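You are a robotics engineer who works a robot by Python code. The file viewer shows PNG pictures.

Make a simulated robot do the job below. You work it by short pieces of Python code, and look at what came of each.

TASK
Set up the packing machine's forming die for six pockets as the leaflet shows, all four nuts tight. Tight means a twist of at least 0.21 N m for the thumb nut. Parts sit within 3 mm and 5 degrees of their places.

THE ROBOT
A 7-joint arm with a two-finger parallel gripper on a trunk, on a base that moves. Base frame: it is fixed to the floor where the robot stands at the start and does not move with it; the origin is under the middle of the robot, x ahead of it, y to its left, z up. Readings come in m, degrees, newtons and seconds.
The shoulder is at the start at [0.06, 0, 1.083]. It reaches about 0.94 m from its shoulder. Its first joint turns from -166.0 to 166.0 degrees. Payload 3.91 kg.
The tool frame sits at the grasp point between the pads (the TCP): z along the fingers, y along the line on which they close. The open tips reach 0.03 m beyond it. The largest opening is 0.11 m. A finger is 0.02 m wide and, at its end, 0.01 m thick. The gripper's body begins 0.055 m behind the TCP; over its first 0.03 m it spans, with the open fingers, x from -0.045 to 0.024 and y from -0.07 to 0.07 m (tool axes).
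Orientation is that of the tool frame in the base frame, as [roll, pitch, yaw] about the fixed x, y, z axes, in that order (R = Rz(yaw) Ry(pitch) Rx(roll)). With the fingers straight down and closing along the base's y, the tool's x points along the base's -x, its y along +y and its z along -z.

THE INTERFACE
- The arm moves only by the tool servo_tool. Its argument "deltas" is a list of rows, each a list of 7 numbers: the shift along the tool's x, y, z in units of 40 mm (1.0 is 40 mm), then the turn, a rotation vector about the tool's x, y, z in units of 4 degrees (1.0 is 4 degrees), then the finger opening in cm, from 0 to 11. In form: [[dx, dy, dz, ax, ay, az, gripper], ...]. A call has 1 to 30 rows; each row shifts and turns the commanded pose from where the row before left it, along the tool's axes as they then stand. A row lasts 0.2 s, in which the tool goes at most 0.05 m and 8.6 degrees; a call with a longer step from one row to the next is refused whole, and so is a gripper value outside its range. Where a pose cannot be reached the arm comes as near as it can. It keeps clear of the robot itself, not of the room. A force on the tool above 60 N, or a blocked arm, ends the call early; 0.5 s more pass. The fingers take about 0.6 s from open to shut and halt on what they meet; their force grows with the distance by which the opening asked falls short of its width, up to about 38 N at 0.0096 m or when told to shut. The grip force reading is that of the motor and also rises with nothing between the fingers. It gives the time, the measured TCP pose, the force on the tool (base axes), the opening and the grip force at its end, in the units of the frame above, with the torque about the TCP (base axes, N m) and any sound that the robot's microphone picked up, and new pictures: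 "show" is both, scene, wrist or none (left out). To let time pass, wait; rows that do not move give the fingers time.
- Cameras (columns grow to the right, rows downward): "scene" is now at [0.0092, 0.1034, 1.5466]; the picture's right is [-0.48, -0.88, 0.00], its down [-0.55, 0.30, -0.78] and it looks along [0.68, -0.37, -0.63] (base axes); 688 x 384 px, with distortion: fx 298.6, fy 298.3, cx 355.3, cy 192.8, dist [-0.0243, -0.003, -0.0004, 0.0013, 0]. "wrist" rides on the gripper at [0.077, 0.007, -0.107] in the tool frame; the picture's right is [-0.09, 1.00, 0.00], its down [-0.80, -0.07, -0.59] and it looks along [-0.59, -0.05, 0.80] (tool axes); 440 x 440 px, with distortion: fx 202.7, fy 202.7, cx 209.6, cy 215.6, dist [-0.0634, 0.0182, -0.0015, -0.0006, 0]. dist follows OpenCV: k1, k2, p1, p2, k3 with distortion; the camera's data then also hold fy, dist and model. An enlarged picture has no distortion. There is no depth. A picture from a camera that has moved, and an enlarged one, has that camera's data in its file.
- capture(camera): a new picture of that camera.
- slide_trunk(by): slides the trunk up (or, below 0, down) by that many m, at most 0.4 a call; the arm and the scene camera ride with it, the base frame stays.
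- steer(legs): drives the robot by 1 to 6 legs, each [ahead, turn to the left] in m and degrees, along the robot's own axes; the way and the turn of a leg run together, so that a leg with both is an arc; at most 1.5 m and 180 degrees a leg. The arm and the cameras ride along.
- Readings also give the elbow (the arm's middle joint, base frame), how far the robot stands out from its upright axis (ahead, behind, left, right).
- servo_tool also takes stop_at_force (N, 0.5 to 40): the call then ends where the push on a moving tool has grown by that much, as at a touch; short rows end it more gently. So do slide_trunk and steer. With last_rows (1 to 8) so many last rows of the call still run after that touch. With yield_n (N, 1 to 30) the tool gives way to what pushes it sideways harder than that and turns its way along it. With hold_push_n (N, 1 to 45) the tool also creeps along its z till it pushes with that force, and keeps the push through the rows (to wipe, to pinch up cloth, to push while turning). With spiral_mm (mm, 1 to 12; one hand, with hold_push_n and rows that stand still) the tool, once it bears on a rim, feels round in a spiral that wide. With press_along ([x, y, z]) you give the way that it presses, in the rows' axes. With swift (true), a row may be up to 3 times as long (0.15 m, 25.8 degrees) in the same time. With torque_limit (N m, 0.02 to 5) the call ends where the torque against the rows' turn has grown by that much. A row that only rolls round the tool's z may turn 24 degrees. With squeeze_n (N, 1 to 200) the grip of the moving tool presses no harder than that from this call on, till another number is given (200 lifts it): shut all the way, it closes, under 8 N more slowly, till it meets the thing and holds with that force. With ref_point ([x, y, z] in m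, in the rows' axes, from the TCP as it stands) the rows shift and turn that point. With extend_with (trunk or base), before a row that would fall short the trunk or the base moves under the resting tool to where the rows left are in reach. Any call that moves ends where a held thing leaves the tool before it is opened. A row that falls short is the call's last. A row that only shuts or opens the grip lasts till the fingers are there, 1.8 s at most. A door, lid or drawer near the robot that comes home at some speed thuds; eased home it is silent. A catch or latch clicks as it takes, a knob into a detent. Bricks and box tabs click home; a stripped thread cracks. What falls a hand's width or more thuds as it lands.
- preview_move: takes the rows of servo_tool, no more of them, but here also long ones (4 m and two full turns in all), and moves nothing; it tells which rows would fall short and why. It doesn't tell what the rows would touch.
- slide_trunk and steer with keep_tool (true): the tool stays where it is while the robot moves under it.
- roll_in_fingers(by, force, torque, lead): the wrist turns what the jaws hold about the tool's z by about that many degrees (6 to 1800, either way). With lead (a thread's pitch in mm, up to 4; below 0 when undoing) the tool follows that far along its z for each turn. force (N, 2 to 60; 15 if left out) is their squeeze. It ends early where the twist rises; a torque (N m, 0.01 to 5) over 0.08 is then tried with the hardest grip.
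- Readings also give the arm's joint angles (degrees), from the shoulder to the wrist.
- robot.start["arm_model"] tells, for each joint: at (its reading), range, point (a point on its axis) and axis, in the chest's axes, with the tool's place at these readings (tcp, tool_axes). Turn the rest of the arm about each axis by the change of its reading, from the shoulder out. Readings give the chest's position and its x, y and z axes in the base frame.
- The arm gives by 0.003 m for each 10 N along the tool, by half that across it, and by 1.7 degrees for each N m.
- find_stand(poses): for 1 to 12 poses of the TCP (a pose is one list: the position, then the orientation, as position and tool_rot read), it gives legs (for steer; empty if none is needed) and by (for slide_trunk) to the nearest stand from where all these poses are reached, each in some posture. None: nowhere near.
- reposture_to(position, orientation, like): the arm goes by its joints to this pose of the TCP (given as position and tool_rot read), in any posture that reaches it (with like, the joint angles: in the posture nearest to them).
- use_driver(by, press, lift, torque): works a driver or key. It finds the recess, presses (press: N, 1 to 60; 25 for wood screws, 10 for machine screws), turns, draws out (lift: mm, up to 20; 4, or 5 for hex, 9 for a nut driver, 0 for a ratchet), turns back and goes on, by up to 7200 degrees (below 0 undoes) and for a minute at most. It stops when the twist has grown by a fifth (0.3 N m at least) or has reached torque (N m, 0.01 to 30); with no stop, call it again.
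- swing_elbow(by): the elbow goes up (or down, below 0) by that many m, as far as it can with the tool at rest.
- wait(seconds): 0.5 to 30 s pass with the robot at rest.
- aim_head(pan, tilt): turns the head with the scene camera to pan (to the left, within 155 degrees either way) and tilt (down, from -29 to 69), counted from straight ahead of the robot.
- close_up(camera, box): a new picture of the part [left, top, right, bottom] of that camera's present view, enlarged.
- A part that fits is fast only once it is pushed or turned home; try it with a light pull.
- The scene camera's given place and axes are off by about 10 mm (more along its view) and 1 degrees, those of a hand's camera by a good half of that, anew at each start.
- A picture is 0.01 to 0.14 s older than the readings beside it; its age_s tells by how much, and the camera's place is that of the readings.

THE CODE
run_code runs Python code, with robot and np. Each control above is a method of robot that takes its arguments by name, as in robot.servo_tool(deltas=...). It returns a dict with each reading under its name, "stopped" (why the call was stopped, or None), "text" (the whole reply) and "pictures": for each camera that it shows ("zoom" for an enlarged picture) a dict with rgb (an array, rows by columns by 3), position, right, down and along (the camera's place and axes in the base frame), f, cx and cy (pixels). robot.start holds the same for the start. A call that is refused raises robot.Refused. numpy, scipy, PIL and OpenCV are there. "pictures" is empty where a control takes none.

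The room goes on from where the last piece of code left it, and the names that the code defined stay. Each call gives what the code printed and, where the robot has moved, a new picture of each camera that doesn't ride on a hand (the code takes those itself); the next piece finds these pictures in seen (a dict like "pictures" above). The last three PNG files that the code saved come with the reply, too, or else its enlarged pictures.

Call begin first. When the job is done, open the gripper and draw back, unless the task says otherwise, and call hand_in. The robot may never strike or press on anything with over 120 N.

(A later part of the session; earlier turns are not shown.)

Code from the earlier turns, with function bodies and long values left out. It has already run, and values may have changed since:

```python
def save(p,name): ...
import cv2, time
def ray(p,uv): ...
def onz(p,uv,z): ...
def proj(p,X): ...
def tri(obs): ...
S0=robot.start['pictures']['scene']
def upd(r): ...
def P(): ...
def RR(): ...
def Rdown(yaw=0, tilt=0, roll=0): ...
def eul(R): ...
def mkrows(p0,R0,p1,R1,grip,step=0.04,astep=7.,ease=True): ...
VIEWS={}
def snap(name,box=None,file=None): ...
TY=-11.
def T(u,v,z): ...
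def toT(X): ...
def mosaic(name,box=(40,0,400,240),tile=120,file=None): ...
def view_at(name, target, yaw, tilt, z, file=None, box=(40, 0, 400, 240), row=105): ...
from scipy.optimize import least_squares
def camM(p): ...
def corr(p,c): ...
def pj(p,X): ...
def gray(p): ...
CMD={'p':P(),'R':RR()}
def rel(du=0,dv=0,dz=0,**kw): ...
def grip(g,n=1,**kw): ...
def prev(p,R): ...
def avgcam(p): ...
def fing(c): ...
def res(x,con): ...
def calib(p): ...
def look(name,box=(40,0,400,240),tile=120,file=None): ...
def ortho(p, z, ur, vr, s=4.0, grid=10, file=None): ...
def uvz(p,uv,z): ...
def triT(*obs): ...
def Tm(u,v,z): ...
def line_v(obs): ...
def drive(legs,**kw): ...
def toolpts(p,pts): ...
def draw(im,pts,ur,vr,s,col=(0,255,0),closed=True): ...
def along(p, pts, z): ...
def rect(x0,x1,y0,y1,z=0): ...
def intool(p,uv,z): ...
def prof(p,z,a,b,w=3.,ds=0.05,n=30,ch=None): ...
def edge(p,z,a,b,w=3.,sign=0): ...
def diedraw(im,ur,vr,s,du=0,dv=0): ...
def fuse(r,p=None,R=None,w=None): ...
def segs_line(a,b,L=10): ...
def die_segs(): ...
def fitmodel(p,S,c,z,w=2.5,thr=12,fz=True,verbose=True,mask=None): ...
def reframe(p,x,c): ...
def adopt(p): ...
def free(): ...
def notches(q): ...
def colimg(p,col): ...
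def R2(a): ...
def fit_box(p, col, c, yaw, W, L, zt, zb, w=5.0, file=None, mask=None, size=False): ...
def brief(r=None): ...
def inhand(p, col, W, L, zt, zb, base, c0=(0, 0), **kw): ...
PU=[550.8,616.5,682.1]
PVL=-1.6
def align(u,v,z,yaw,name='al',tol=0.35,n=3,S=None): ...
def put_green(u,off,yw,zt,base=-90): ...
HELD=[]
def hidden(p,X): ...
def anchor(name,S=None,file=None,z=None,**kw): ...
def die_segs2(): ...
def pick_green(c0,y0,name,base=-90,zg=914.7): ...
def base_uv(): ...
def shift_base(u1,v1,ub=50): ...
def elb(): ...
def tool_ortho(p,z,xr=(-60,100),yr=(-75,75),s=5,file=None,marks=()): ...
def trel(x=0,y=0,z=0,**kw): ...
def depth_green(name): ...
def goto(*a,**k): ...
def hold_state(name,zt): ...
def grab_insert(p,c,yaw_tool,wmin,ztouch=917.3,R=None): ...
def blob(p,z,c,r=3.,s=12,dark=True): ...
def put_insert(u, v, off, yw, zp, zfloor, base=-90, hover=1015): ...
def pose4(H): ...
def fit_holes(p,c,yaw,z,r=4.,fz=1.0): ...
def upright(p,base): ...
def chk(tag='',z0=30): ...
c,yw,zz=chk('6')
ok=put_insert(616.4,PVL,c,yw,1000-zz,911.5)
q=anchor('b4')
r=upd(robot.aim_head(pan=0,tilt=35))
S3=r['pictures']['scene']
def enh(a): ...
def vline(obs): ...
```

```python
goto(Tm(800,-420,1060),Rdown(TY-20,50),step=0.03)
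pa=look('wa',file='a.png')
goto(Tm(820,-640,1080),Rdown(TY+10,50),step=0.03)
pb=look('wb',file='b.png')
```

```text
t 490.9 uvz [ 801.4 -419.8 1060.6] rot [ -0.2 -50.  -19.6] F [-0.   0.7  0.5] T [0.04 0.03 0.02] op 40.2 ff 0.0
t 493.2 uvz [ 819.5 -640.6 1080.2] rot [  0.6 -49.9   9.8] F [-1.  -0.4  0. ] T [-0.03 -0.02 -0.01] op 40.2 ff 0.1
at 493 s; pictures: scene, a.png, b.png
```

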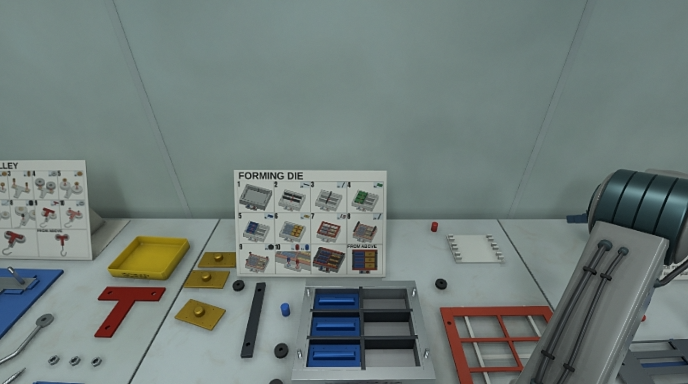

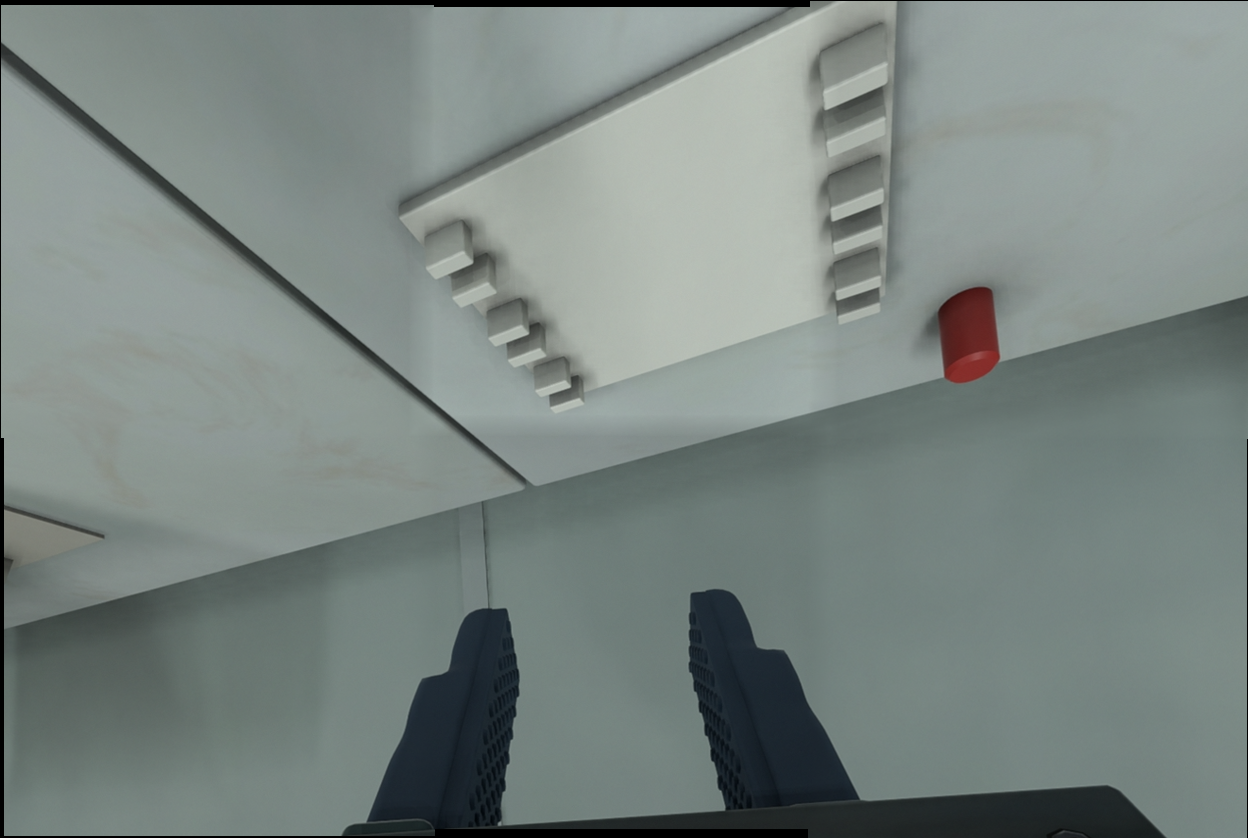

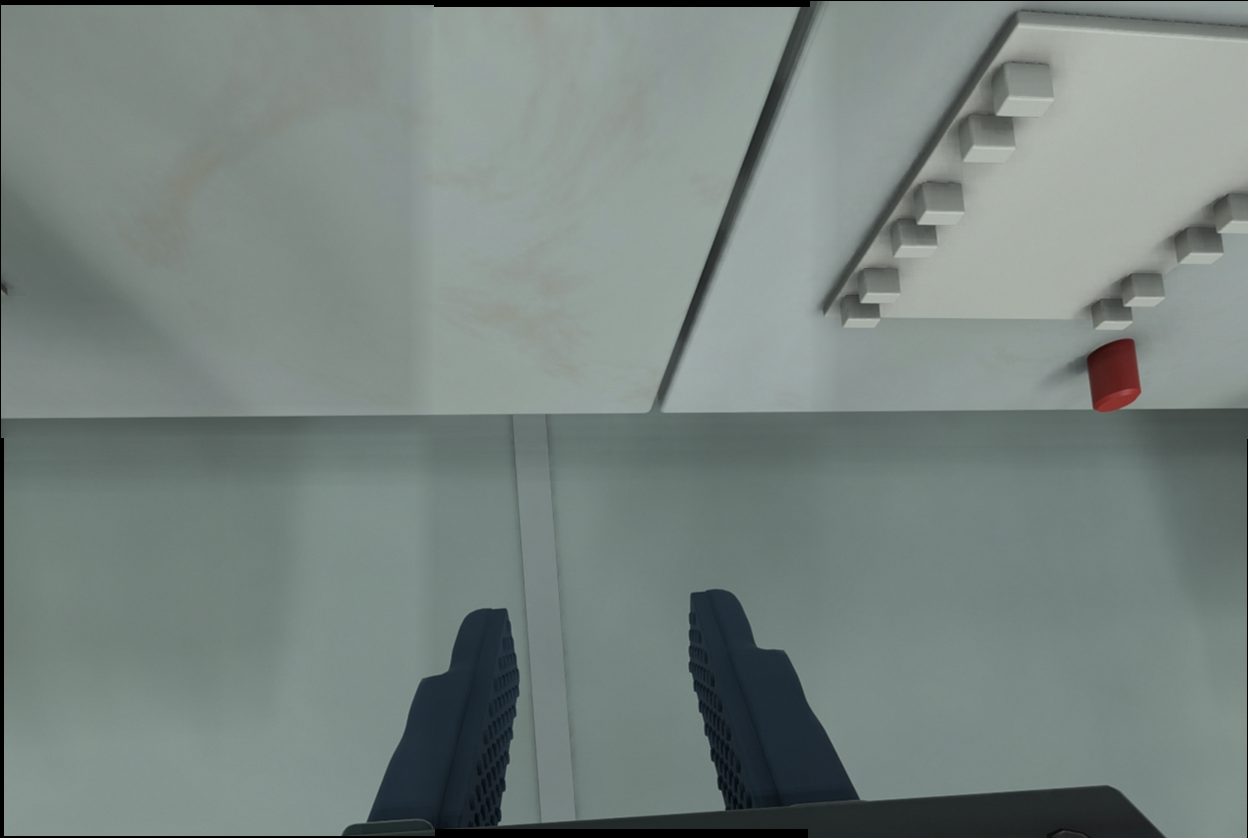

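```python
print(vline([(pa,(485,550)),(pb,(553,520))]),vline([(pa,(461,550)),(pb,(520,520))]))
print('cap',triT(('wa',(972,367)),('wb',(1117,400))),triT(('wa',(972,367)),('r1',(297,401))))
goto(Tm(800,-380,1040),Rdown(TY+30,30),step=0.03)
goto(Tm(900,-260,1000),Rdown(TY+90,45),step=0.03); elb()
for tilt in (40,50,60):
    print(tilt); prev(Tm(1018,-25,905),Rdown(TY+90,tilt))
```

```text
[1098.5027 -619.8791] [1098.5229 -640.8691]
cap (array([ 998.6, -315.4,  910.6]), array([0.2, 0.2])) (array([ 995.7, -315.7,  912.3]), array([0.2, 0.2]))
t 495.6 uvz [ 800.9 -379.4 1037.9] rot [ -0.1 -30.   29.7] F [ 0.  -0.2 -0.3] T [ 0.04  0.03 -0.02] op 40.2 ff 0.1
t 498.0 uvz [ 900.9 -259.3  998.8] rot [  0.1 -44.8  89.9] F [-0.2 -0.4 -0.4] T [0.03 0.01 0.04] op 40.2 ff 0.0
elbow [ 600. -291. 1288.] [14.5, 52.0, -5.9, 68.2, 46.9, 82.4, -125.4]
40
every row is in reach
50
every row is in reach
60
every row is in reach
at 498 s; pictures: scene
```

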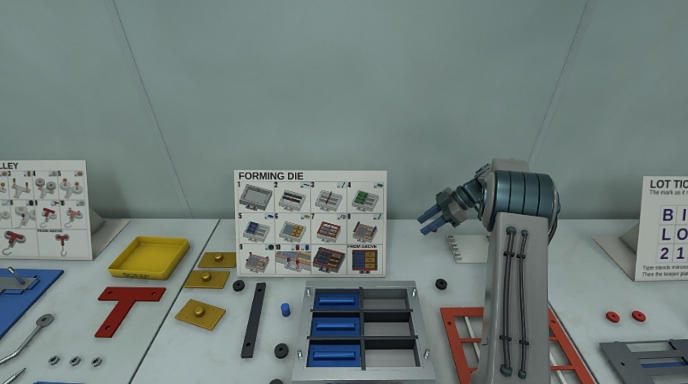

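```python
def fit_circle(p,z,c,r,col,w=3.,sign=-1,arc=None,n=36,verbose=True,thr=20):
    q=colimg(p,col) if col else p; c=np.array(c,float)
    for ww in (w,1.5):
        pts=[]
        for a in np.linspace(0,2*np.pi,n,endpoint=False):
            nn=np.array([np.cos(a),np.sin(a)]); t=np.array([-nn[1],nn[0]]); m=c+nn*r
            if arc is not None and not arc(nn): continue
            if hidden(p,Tm(*m,z)): continue
            sg=1 if nn[np.argmax(abs(nn))]>0 else -1
            o,g=edge(q,z,m-t*0.5,m+t*0.5,ww,sign*sg)
            if g>thr and abs(o)<ww-0.15: pts.append(m+nn*o*sg)
        pts=np.array(pts)
        s=least_squares(lambda x:np.r_[(np.linalg.norm(pts-x[:2],axis=1)-x[2])/0.1,(x[2]-r)/0.5],np.r_[c,r],loss='cauchy'); c=s.x[:2]
    e=np.linalg.norm(pts-c,axis=1)-s.x[2]
    if verbose: print('circle',c.round(2),'r %.2f'%s.x[2],'inl',int((abs(e)<0.25).sum()),len(pts))
    return c,s.x[2]
def circ(c,r): return [(c[0]+r*np.cos(a),c[1]+r*np.sin(a)) for a in np.linspace(0,6.283,48)]
def showc(p,z,c,rs,file,m=22,s=12):
    ur=(c[0]-m,c[0]+m); vr=(c[1]-m,c[1]+m); im=ortho(p,z,ur,vr,s=s)
    for r in rs: draw(im,circ(c,r),ur,vr,s,(0,255,0))
    if file: save(im,file)
    return im
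goto(Tm(950,-300,990),Rdown(TY+90),step=0.025,grip=3.4)
goto(Tm(997,-315,955),step=0.015); elb()
p=look('cp1',box=(90,0,330,240)); 
c,r_=fit_circle(p,909.5,(998,-315),10,'r',arc=lambda n:n[1]>-0.2); showc(p,909.5,c,[r_],'a.png'); save(p,'b.png')
```

```text
t 500.1 uvz [ 951.3 -300.5  990.1] rot [ 0.2 -0.2 89.9] F [-0.5 -0.3 -0.6] T [-0.03 -0.01 -0.01] op 34.6 ff 0.0
t 501.7 uvz [ 997.1 -314.1  954.3] rot [ 0.2 -0.2 89.9] F [ 0.7 -0.3 -0.3] T [ 0.04 -0.    0.01] op 34.6 ff 0.1
elbow [ 657. -238. 1189.] [2.2, 69.2, -23.3, 33.4, 22.2, 80.2, -105.4]
circle [ 998.37 -314.5 ] r 10.27 inl 21 21
at 502 s; pictures: scene, a.png, b.png
```

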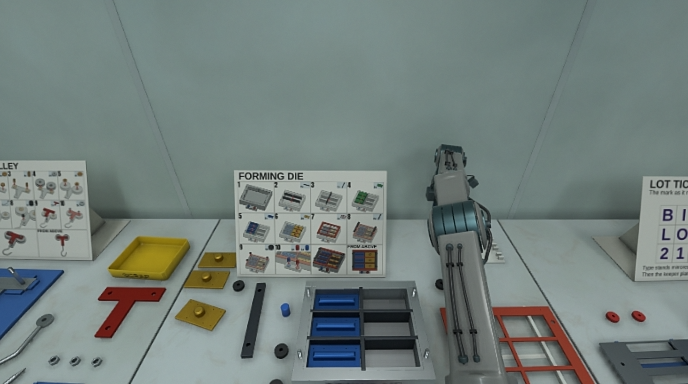

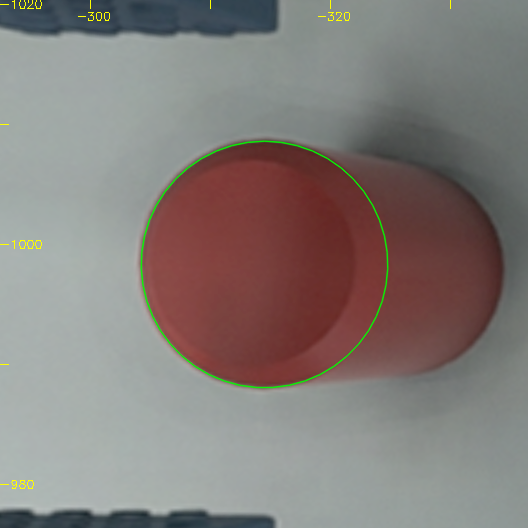

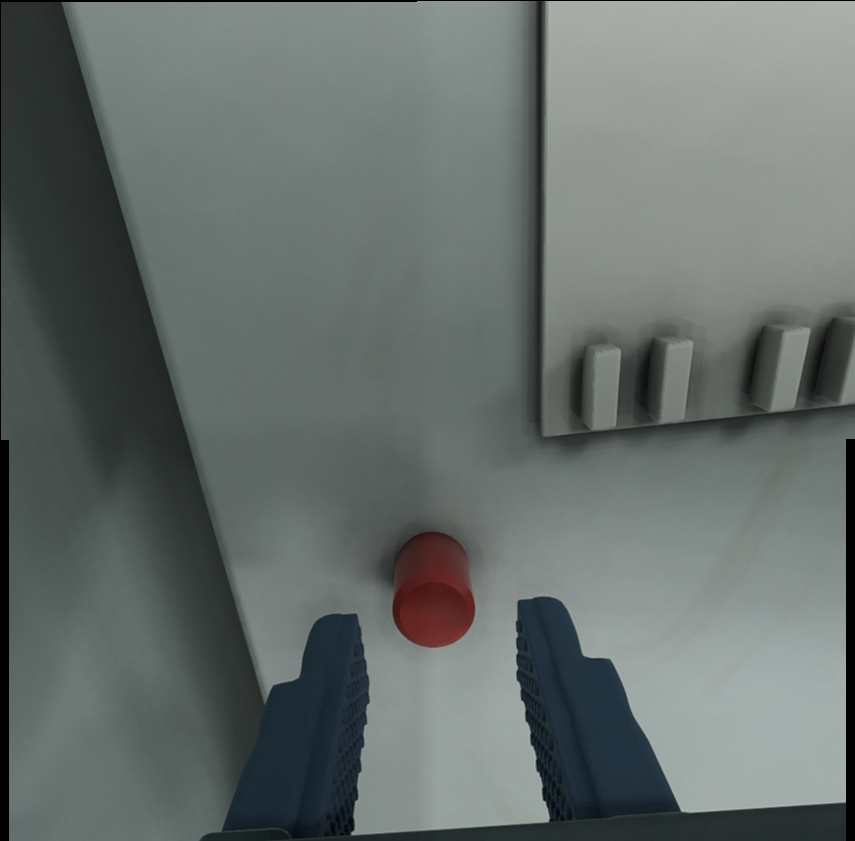

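```python
adopt(p)
r=goto(Tm(*c,935),step=0.01,quiet=True)
r=goto(Tm(*c,912.5),step=0.005,stop_at_force=3); assert not r['stopped']
grip(0,3); free(); zg=P()[2]*1000
rel(dz=0.01,step=0.004,hold=2)
goto(Tm(960,-300,935),step=0.012)
goto(Tm(820,-320,935),step=0.015)
goto(Tm(735,-385,930),step=0.015)
r=goto(Tm(735,-385,908),step=0.002,stop_at_force=2.5)
grip(3.4,3)
rel(dz=0.05,step=0.012)
p=look('cp2',box=(90,0,330,240),file='b.png'); CAPR,r_=fit_circle(p,909.5,(735,-385),10.2,'r',arc=lambda n:n[1]>-0.2)
```

```text
t 504.2 uvz [ 998.  -314.6  911.3] rot [ 0.2 -0.3 89.9] F [-0.1 -0.3  1. ] T [ 0.01 -0.02  0.  ] op 34.6 ff 0.1
t 505.1 uvz [ 998.  -314.4  911.5] rot [ 0.2 -0.3 89.9] F [-0.4 -0.2  0.5] T [ 0.02  0.02 -0.03] op 20.1 ff 38.0 mean force: [0.08, 0.1, 0.51]
t 506.4 uvz [ 997.5 -314.5  923.6] rot [ 0.2 -0.2 89.9] F [ 0.9 -0.4 -0.3] T [ 0.01  0.01 -0.01] op 20.1 ff 37.9 mean force: [0.53, 0.32, 0.23]
t 507.8 uvz [ 960.8 -301.1  934.2] rot [ 0.2 -0.2 89.9] F [-0.7  0.5  0.1] T [ 0.01  0.01 -0.03] op 20.1 ff 38.1
t 510.3 uvz [ 819.8 -320.5  934.2] rot [ 0.2 -0.3 89.9] F [-0.9 -0.5 -1.3] T [-0.03 -0.01  0.01] op 20.1 ff 38.0
t 512.6 uvz [ 736.  -385.4  930.4] rot [ 0.2 -0.3 89.9] F [-0.2 -0.1  0.1] T [-0.04  0.05  0.02] op 20.1 ff 38.2
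t 515.5 uvz [ 736.7 -385.5  913. ] rot [ 0.2 -0.2 89.9] F [-0.1  0.4  1.2] T [ 0.01 -0.01  0.03] op 20.1 ff 38.4 stopped in row 12: the force on the tool changed by as much as was asked; the commanded pose now lies on the row's line, as far along as the tool got
t 516.5 uvz [ 736.7 -385.5  912.9] rot [ 0.2 -0.3 89.9] F [ 0.7  0.2 -0.2] T [-0.   -0.04 -0.01] op 34.1 ff 0.1 mean force: [-0.28, -0.08, 0.15]
t 518.2 uvz [ 735.6 -384.2  962.5] rot [ 0.2 -0.3 89.9] F [ 0.7 -0.3 -0.6] T [ 0.   -0.01 -0.03] op 34.1 ff 0.1
circle [ 736.72 -385.13] r 10.28 inl 21 21
at 518 s; pictures: scene, b.png
```

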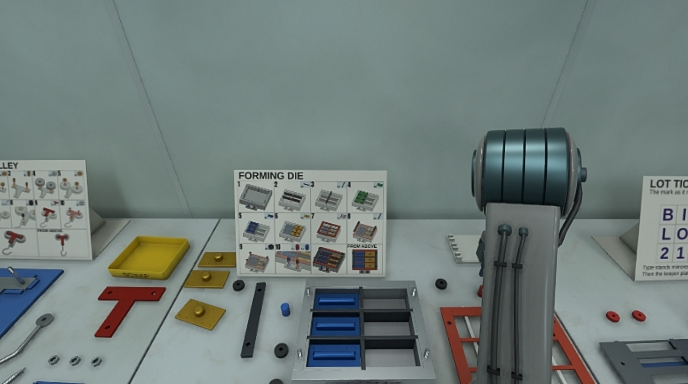

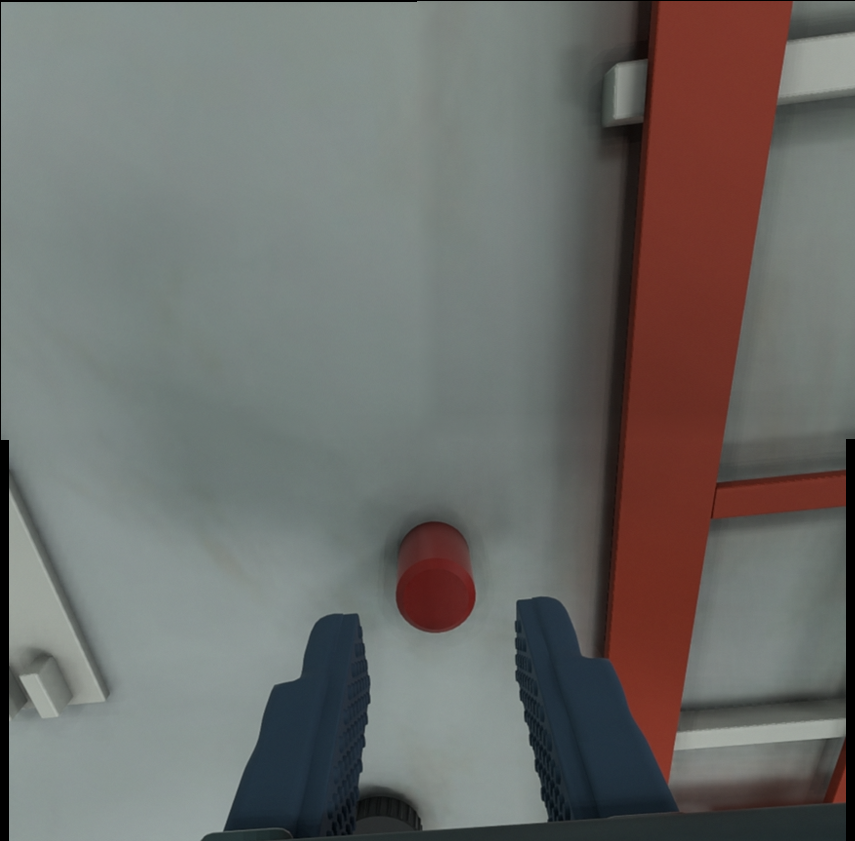

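```python
goto(Tm(760,-330,1030),Rdown(TY),step=0.03,grip=3.7)
goto(Tm(800,-300,1020),Rdown(TY-90),step=0.03); elb()
RB=Rdown(TY-90,-50)
goto(Tm(880,-220,970),RB,step=0.025,astep=5); elb()
goto(Tm(1000,-150,945),RB,step=0.015); elb()
p=look('bb1',file='b.png')
ur,vr=(960,1070),(-100,170)
im=ortho(p,893.5,ur,vr,s=4.5,file='a.png')
```

```text
t 521.4 uvz [ 759.1 -328.6 1030.2] rot [-0.3  0.1 -0.2] F [ 0.2 -0.1 -0.5] T [-0.02 -0.04  0.05] op 37.0 ff 0.1
t 524.6 uvz [ 799.7 -301.2 1020.5] rot [  0.1  -0.1 -89.9] F [-0.2  0.3 -0.2] T [-0.03 -0.01 -0.01] op 37.0 ff 0.2
elbow [ 550.  -70. 1328.] [-34.1, 48.1, -68.7, 97.7, 48.0, 69.0, 42.1]
t 527.5 uvz [ 879.3 -219.9  970. ] rot [  0.1  50.  -89.6] F [-0.6 -1.2  0.1] T [ 0.02 -0.02  0.01] op 37.0 ff 0.1
elbow [ 629. -189. 1261.] [-6.9, 58.1, -40.1, 77.6, 75.2, 95.6, 40.1]
t 530.1 uvz [ 998.7 -149.6  946.5] rot [  0.1  50.  -89.6] F [-0.  -0.3  0.5] T [-0.   -0.03 -0.04] op 37.0 ff 0.1
elbow [ 667. -214. 1142.] [-1.9, 76.0, -34.5, 36.1, 81.4, 93.7, 65.4]
at 530 s; pictures: scene, b.png, a.png
```

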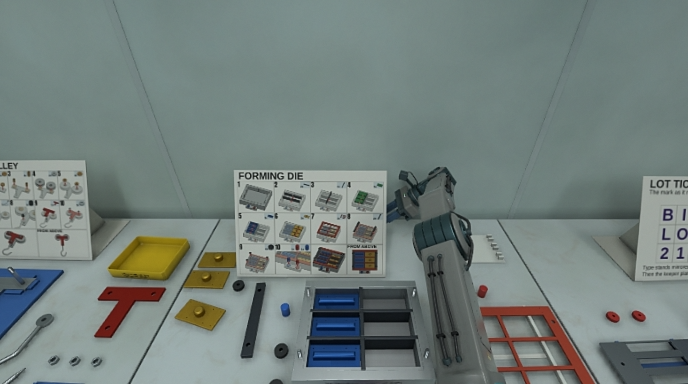

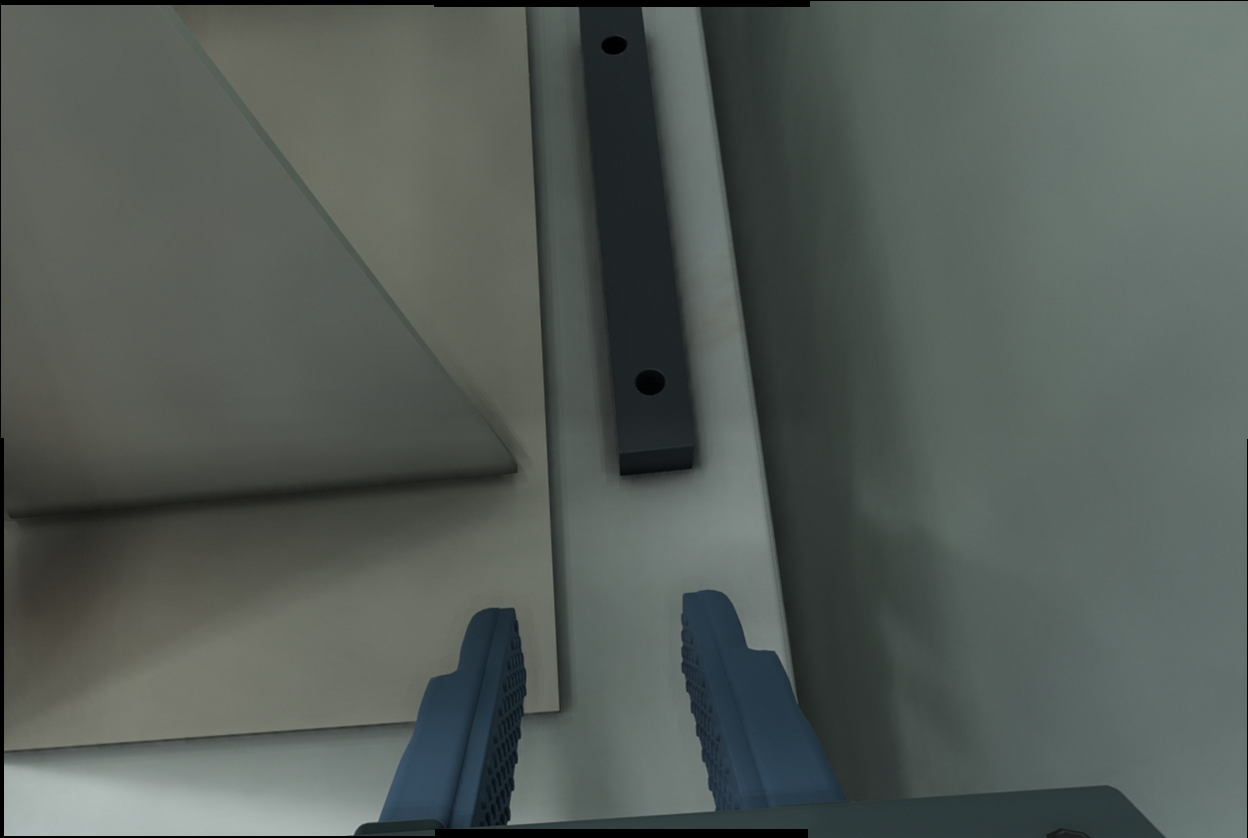

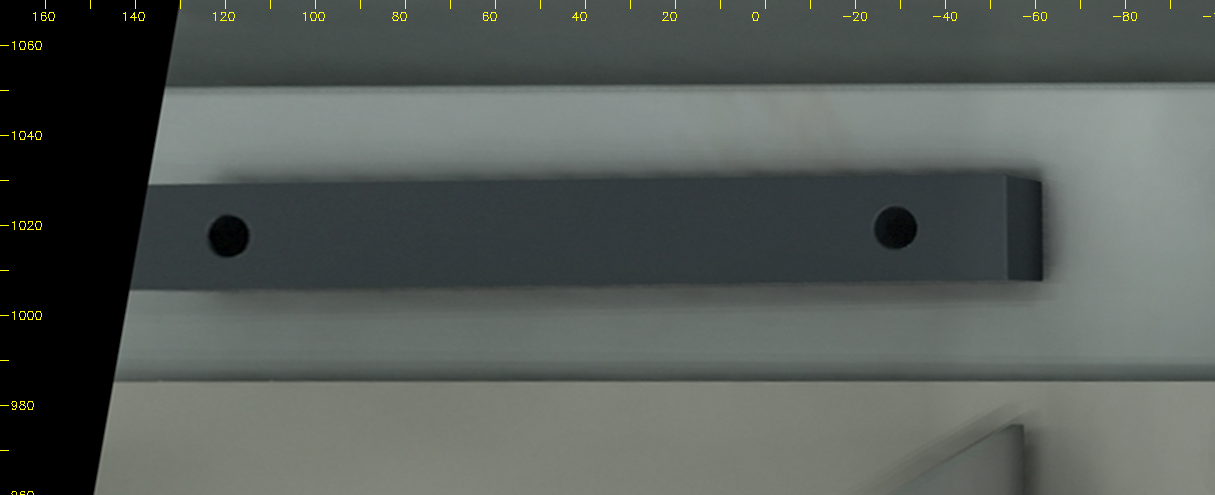

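```python
r=robot.swing_elbow(by=0.1); fuse(r); brief(); elb()
RB=Rdown(TY-89.3,-50)
r=goto(Tm(1012,-110,930),RB,step=0.01,stop_at_force=4); elb()
r=robot.swing_elbow(by=0.1); fuse(r); brief(); elb()
upd(robot.aim_head(pan=-8,tilt=38))
z=robot.close_up(camera='scene',box=[300,120,470,280])['pictures']['zoom']; save(z,'a.png')
```

```text
t 530.9 uvz [ 999.2 -149.6  946.1] rot [  0.2  50.  -89.5] F [-0.8  0.  -0.4] T [0.02 0.05 0.  ] op 37.0 ff 0.0 out of reach, approached as far as the arm can: row 1
elbow [ 668. -223. 1147.] [0.0, 75.2, -27.2, 35.9, 74.8, 91.3, 65.7]
t 533.1 uvz [1011.3 -110.1  930.1] rot [  0.2  50.  -89.5] F [-0.1  0.3 -0.3] T [-0.01 -0.04  0.01] op 37.0 ff 0.1
elbow [ 670. -215. 1119.] [-1.1, 79.9, -25.9, 27.5, 75.1, 89.2, 71.2]
t 533.5 uvz [1011.4 -110.2  929.9] rot [  0.2  50.  -89.6] F [ 0.2  0.  -0.4] T [-0.03 -0.02 -0.02] op 37.0 ff 0.0 out of reach, approached as far as the arm can: row 1
elbow [ 670. -215. 1119.] [-1.1, 80.0, -25.9, 27.5, 75.1, 89.2, 71.1]
at 535 s; pictures: scene, a.png
```

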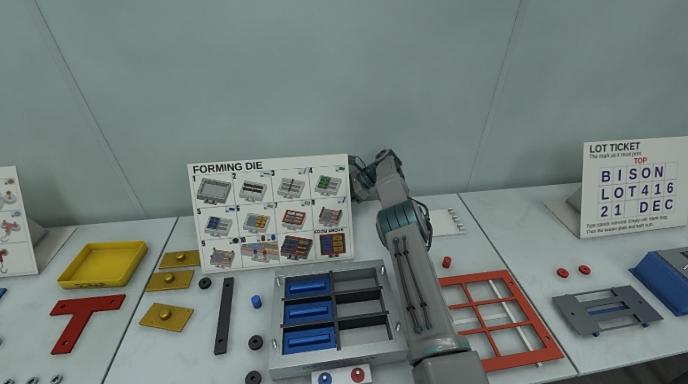

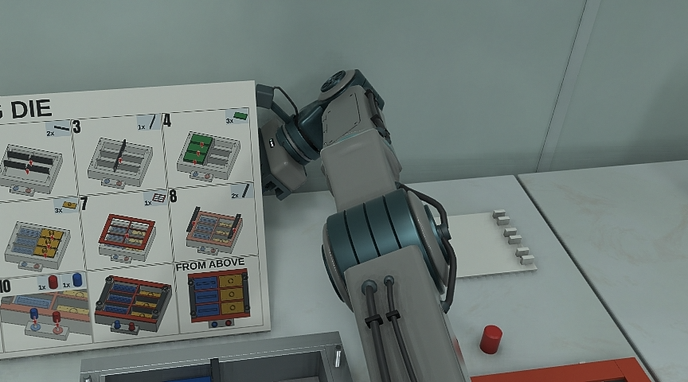

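```python
r=goto(Tm(1019,-80,918),RB,step=0.008,stop_at_force=4); elb(); assert not r['stopped']
p=look('bb2',box=(90,0,330,240),file='b.png')
print([edge(p,892,(u,-45),(u,-20),4) for u in (1007.5,1031.5)], toT(p['tcp'])*1000)
z=robot.close_up(camera='scene',box=[300,120,470,280])['pictures']['zoom']; save(z,'a.png')
```

```text
t 536.6 uvz [1019.2  -80.4  916.2] rot [  0.1  50.1 -89.2] F [0.1 0.2 0.2] T [-0.01 -0.02  0.  ] op 37.0 ff 0.0
   elbow low [ 671. -216. 1073.]
elbow [ 671. -216. 1073.] [-0.9, 86.5, -25.6, 14.5, 75.5, 89.0, 78.4]
[(np.float64(-0.3), 41.0), (np.float64(-0.35), 55.0)] [1019.808   -79.8909  917.2719]
at 537 s; pictures: scene, b.png, a.png
```

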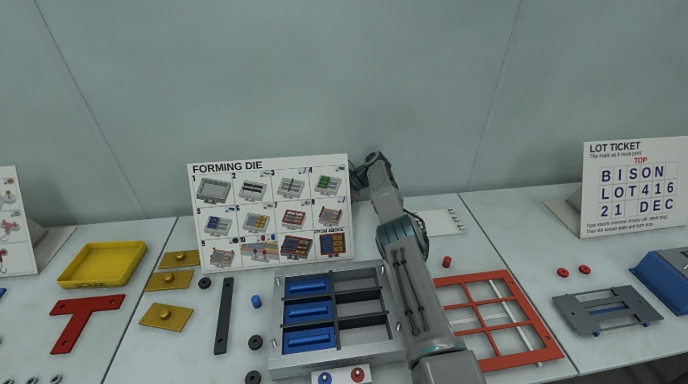

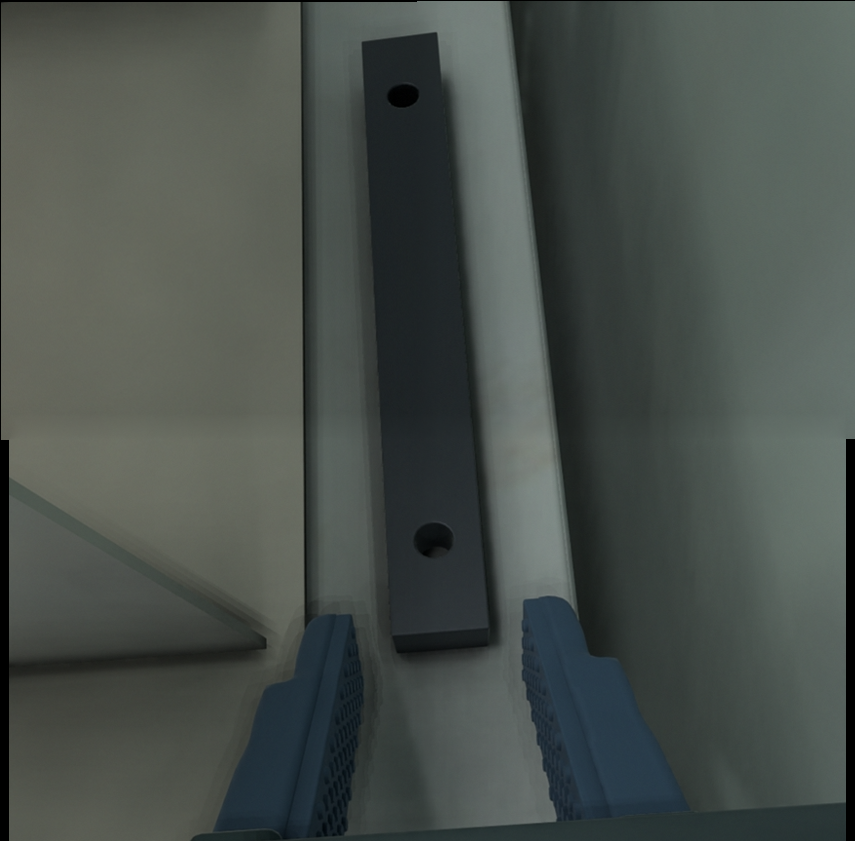

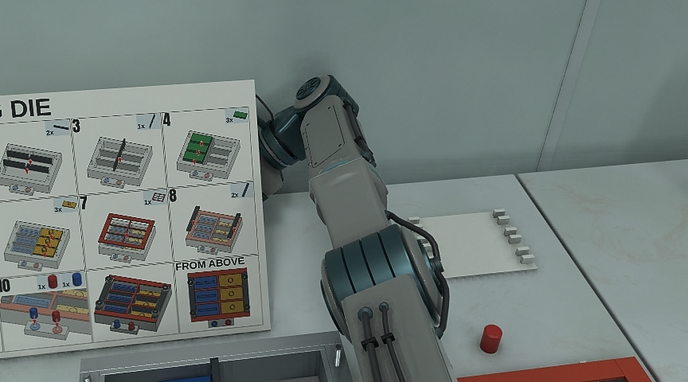

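```python
adopt(p)
r=goto(Tm(1019,-54,912),RB,step=0.006,stop_at_force=4); elb(); assert not r['stopped']
r=goto(Tm(1019,-54,903),RB,step=0.002,stop_at_force=3); zb=P()[2]*1000
if r['stopped']: rel(dz=0.0012,step=0.001)
grip(0,3); free()
z0=CMD['p'][2]*1000
r=goto(Tm(1016,-95,z0),step=0.006,stop_at_force=10); elb(); assert not r['stopped']
r=goto(Tm(1010,-150,z0),step=0.006,stop_at_force=10); elb(); assert not r['stopped']
grip(3.7,3)
p=look('bb3',box=(90,0,330,240),file='b.png')
ur,vr=(960,1070),(-170,100)
im=ortho(p,892,ur,vr,s=4.5,file='a.png')
```

```text
t 538.3 uvz [1020.1  -53.1  910.8] rot [  0.2  50.1 -89.2] F [0.7 0.2 0.1] T [-0.01 -0.02  0.01] op 37.0 ff 0.1
   elbow low [ 669. -204. 1074.]
elbow [ 669. -204. 1074.] [-3.2, 86.2, -25.7, 16.3, 76.0, 86.9, 78.4]
t 540.0 uvz [1019.2  -54.2  907.4] rot [  0.1  50.1 -89.2] F [-0.7 -1.   0.8] T [0.01 0.01 0.04] op 37.0 ff 0.3 stopped in row 6: the force on the tool changed by as much as was asked; the commanded pose now lies on the row's line, as far along as the tool got
   elbow low [ 672. -203. 1065.]
t 541.0 uvz [1018.9  -54.4  907.9] rot [  0.2  50.1 -89.2] F [0.3 0.2 0. ] T [-0.02  0.02 -0.01] op 37.0 ff 0.1
   elbow low [ 672. -200. 1078.]
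t 541.9 uvz [1019.   -54.7  907.8] rot [ -0.   49.7 -89.3] F [ 0.1  0.3 -0.3] T [-0.15  0.01  0.  ] op 23.5 ff 38.0 mean force: [-0.01, 0.07, 0.58]
   elbow low [ 670. -198. 1076.]
t 544.0 uvz [1016.2  -92.6  908.9] rot [ -0.   49.7 -89.3] F [-0.4 -0.1  0.2] T [-0.11 -0.04  0.02] op 23.5 ff 38.3
   elbow low [ 670. -218. 1087.]
elbow [ 670. -218. 1087.] [-0.9, 83.7, -23.7, 21.5, 73.2, 88.1, 74.0]
t 547.0 uvz [1010.2 -151.4  908.9] rot [ -0.   49.7 -89.2] F [-0.6  0.6  1. ] T [-0.06  0.04  0.  ] op 23.5 ff 38.4
   elbow low [ 668. -245. 1093.]
elbow [ 668. -245. 1093.] [3.5, 83.5, -23.3, 21.9, 71.7, 91.2, 70.9]
t 548.0 uvz [1010.3 -151.6  908.7] rot [ -0.   49.7 -89.2] F [-0.6  0.2  0.6] T [-0.05 -0.05 -0.03] op 37.1 ff 0.0 mean force: [0.12, 0.28, -0.04]
   elbow low [ 664. -243. 1085.]
at 548 s; pictures: scene, b.png, a.png
```

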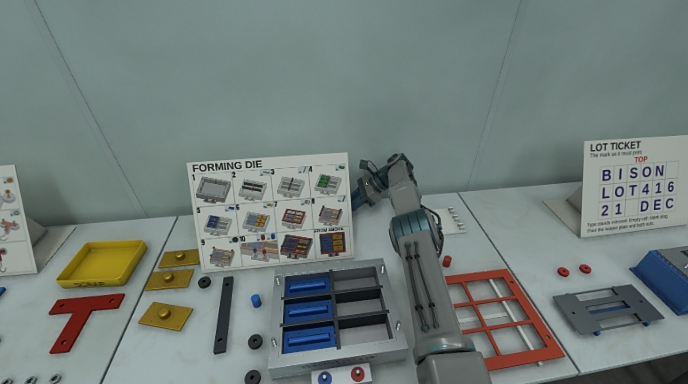

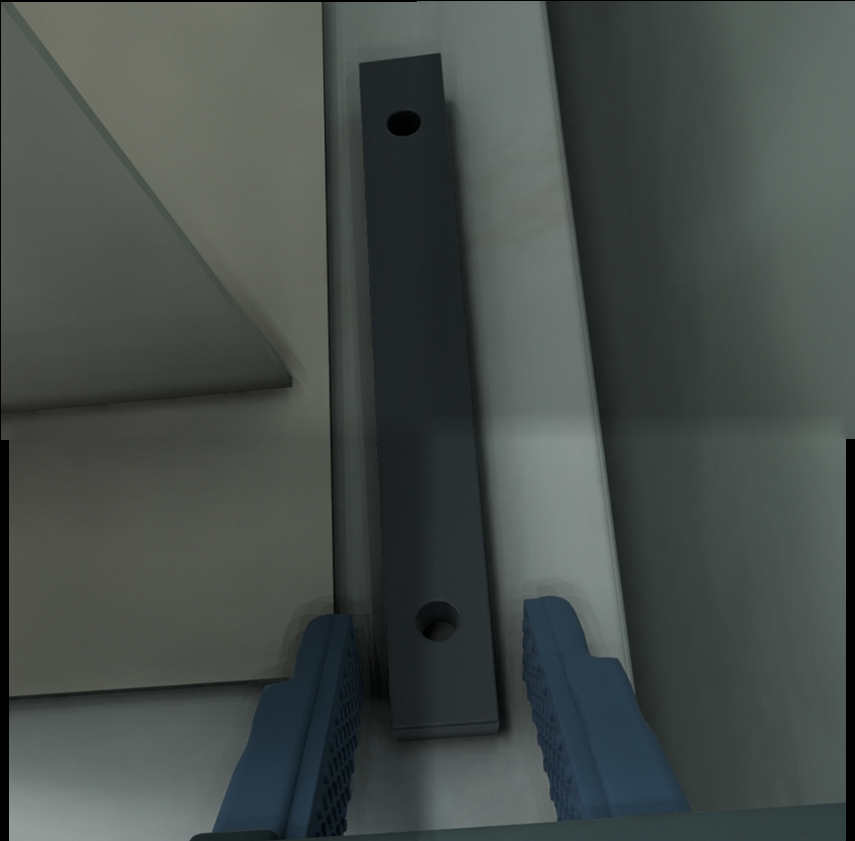

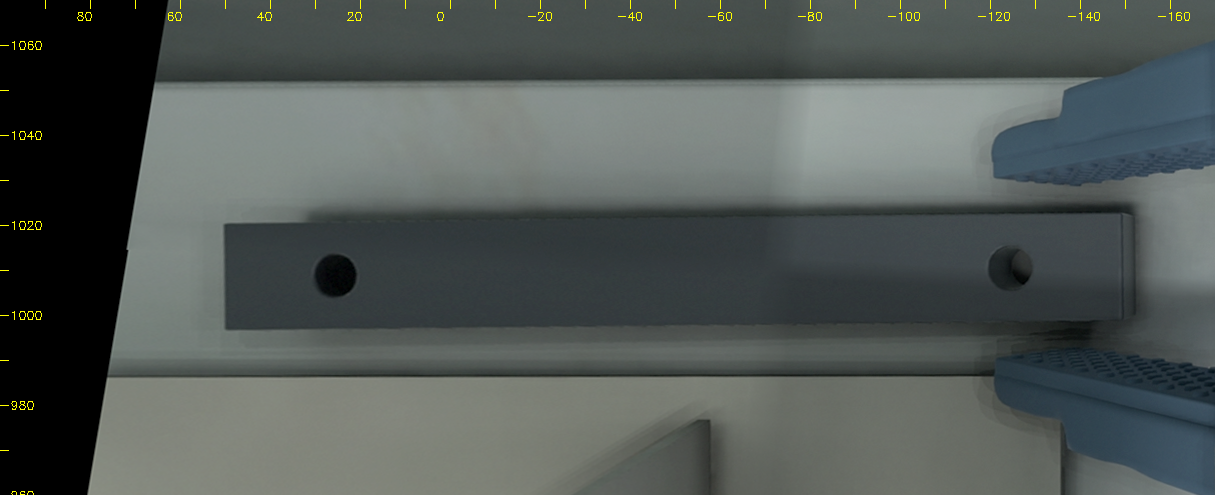

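```python
adopt(p)
rel(dz=0.005,step=0.003,grip=3.0,hold=2)
r=goto(Tm(1009.8,-64.5,914),RB,step=0.008,stop_at_force=3); elb(); assert not r['stopped']
r=goto(Tm(1009.8,-64.5,908.5),RB,step=0.002,stop_at_force=3)
grip(0,3); free()
r=rel(dz=0.006,step=0.003,hold=4)
r=goto(Tm(1002,-160,915),step=0.008,stop_at_force=6); elb(); assert not r['stopped']
r=goto(Tm(995,-215,918),step=0.008,stop_at_force=6); elb(); assert not r['stopped']
r=goto(Tm(940,-265,922),step=0.01); elb()
p=look('bb4',box=(90,0,330,240),file='b.png')
```

```text
t 549.1 uvz [1010.3 -151.5  913.9] rot [ -0.   49.7 -89.3] F [-1.6  0.2  0.1] T [-0.01 -0.02  0.  ] op 30.3 ff 0.2 mean force: [0.13, 0.22, -0.13]
   elbow low [ 668. -247. 1094.]
t 553.1 uvz [1008.3  -63.4  914.6] rot [  0.2  50.2 -89.1] F [ 0.5  0.4 -0.3] T [ 0.01 -0.06  0.01] op 30.3 ff 0.1
elbow [ 668. -186. 1117.] [-5.5, 78.4, -24.7, 32.5, 74.9, 85.5, 70.2]
t 554.2 uvz [1008.9  -64.9  909.1] rot [  0.1  50.2 -89.1] F [-0.2  0.1  1.6] T [ 0.01  0.02 -0.01] op 30.3 ff 0.1
t 555.2 uvz [1008.7  -64.8  909.2] rot [  0.1  50.2 -89.2] F [-1.1  0.3  0.6] T [ 0.03  0.02 -0.01] op 23.6 ff 38.3 mean force: [-0.27, -0.01, 1.25]
t 556.9 uvz [1009.   -65.   914.6] rot [  0.1  50.2 -89.2] F [-0.6 -0.1 -0.5] T [-0.03  0.    0.  ] op 23.6 ff 38.3 mean force: [0.15, 0.11, -1.35]
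t 561.2 uvz [1002.2 -160.5  914.2] rot [  0.1  50.2 -89.2] F [-0.2 -0.5 -1.5] T [-0.01 -0.   -0.02] op 23.6 ff 37.7
elbow [ 667. -241. 1119.] [2.7, 79.1, -23.9, 30.6, 72.1, 91.0, 66.4]
t 563.9 uvz [ 994.5 -214.7  916.9] rot [ -0.   50.2 -89.2] F [ 1.  -0.4 -1.3] T [-0.01  0.01 -0.01] op 23.6 ff 37.7
elbow [ 667. -274. 1104.] [7.8, 80.7, -23.6, 26.5, 70.6, 94.8, 65.8]
t 566.1 uvz [ 939.5 -264.9  922.4] rot [  0.1  50.2 -89.2] F [ 0.1 -0.1 -1.4] T [-0.01 -0.    0.  ] op 23.6 ff 37.7
elbow [ 652. -264. 1179.] [6.4, 69.9, -28.5, 52.3, 70.5, 94.9, 49.3]
at 566 s; pictures: scene, b.png
```

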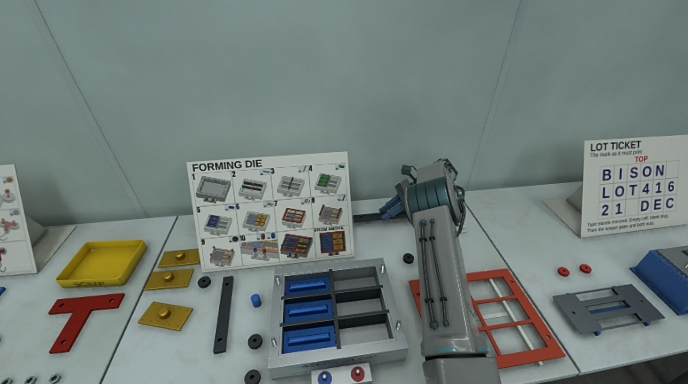

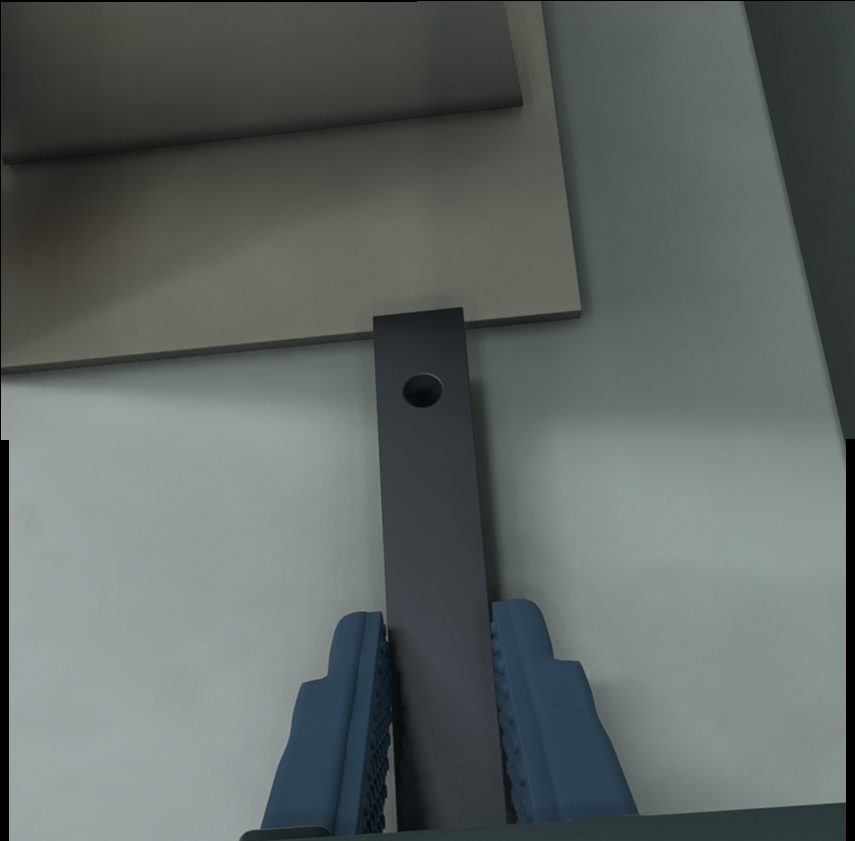

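```python
r=goto(Tm(828,-268,922),step=0.012); elb()
r=goto(Tm(828,-268,904),step=0.002,stop_at_force=2.5)
grip(3.7,3)
goto(Tm(828,-290,960),step=0.012)
goto(Tm(790,-300,1040),Rdown(TY-80),step=0.025,astep=6)
goto(Tm(740,-300,1060),Rdown(TY),step=0.03,grip=11)
p=look('fr1',file='a.png')
goto(Tm(600,-400,1120),Rdown(TY),step=0.03)
p=look('fr2',file='b.png')
```

```text
t 568.7 uvz [ 827.1 -267.   922.4] rot [  0.1  50.1 -89.1] F [ 0.5 -0.1 -2. ] T [-0.06  0.01 -0.02] op 23.6 ff 37.9
elbow [ 621. -236. 1263.] [2.0, 55.8, -31.0, 86.3, 66.6, 89.2, 30.2]
t 571.1 uvz [ 828.3 -267.9  910.4] rot [  0.2  50.3 -89.1] F [-0.   0.1  0.8] T [ 0.04 -0.    0.02] op 23.6 ff 37.9 stopped in row 10: the force on the tool changed by as much as was asked; the commanded pose now lies on the row's line, as far along as the tool got
t 572.0 uvz [ 828.4 -267.8  910.3] rot [  0.1  50.3 -89.1] F [-0.1 -0.3  1.1] T [-0.01  0.01  0.03] op 37.4 ff 0.0 mean force: [0.4, -0.02, 0.34]
t 573.7 uvz [ 827.2 -288.8  958.7] rot [  0.2  50.3 -89.1] F [ 0.1 -0.3  0.4] T [-0.01  0.04  0.01] op 37.4 ff 0.0
t 576.1 uvz [ 789.8 -300.  1039.1] rot [  0.2  -0.2 -79.9] F [-0.4 -0.4  0. ] T [-0.03  0.    0.01] op 37.4 ff 0.1
t 579.2 uvz [ 740.6 -299.9 1060.3] rot [-0.2  0.4 -0.2] F [-0.5  0.3  0.6] T [-0.01 -0.01  0.03] op 109.9 ff 0.0
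t 581.1 uvz [ 598.5 -398.3 1121.4] rot [-0.1  0.  -0.2] F [ 0.4 -0.2  0.6] T [-0.03  0.    0.01] op 109.9 ff 0.1
at 581 s; pictures: scene, a.png, b.png
```

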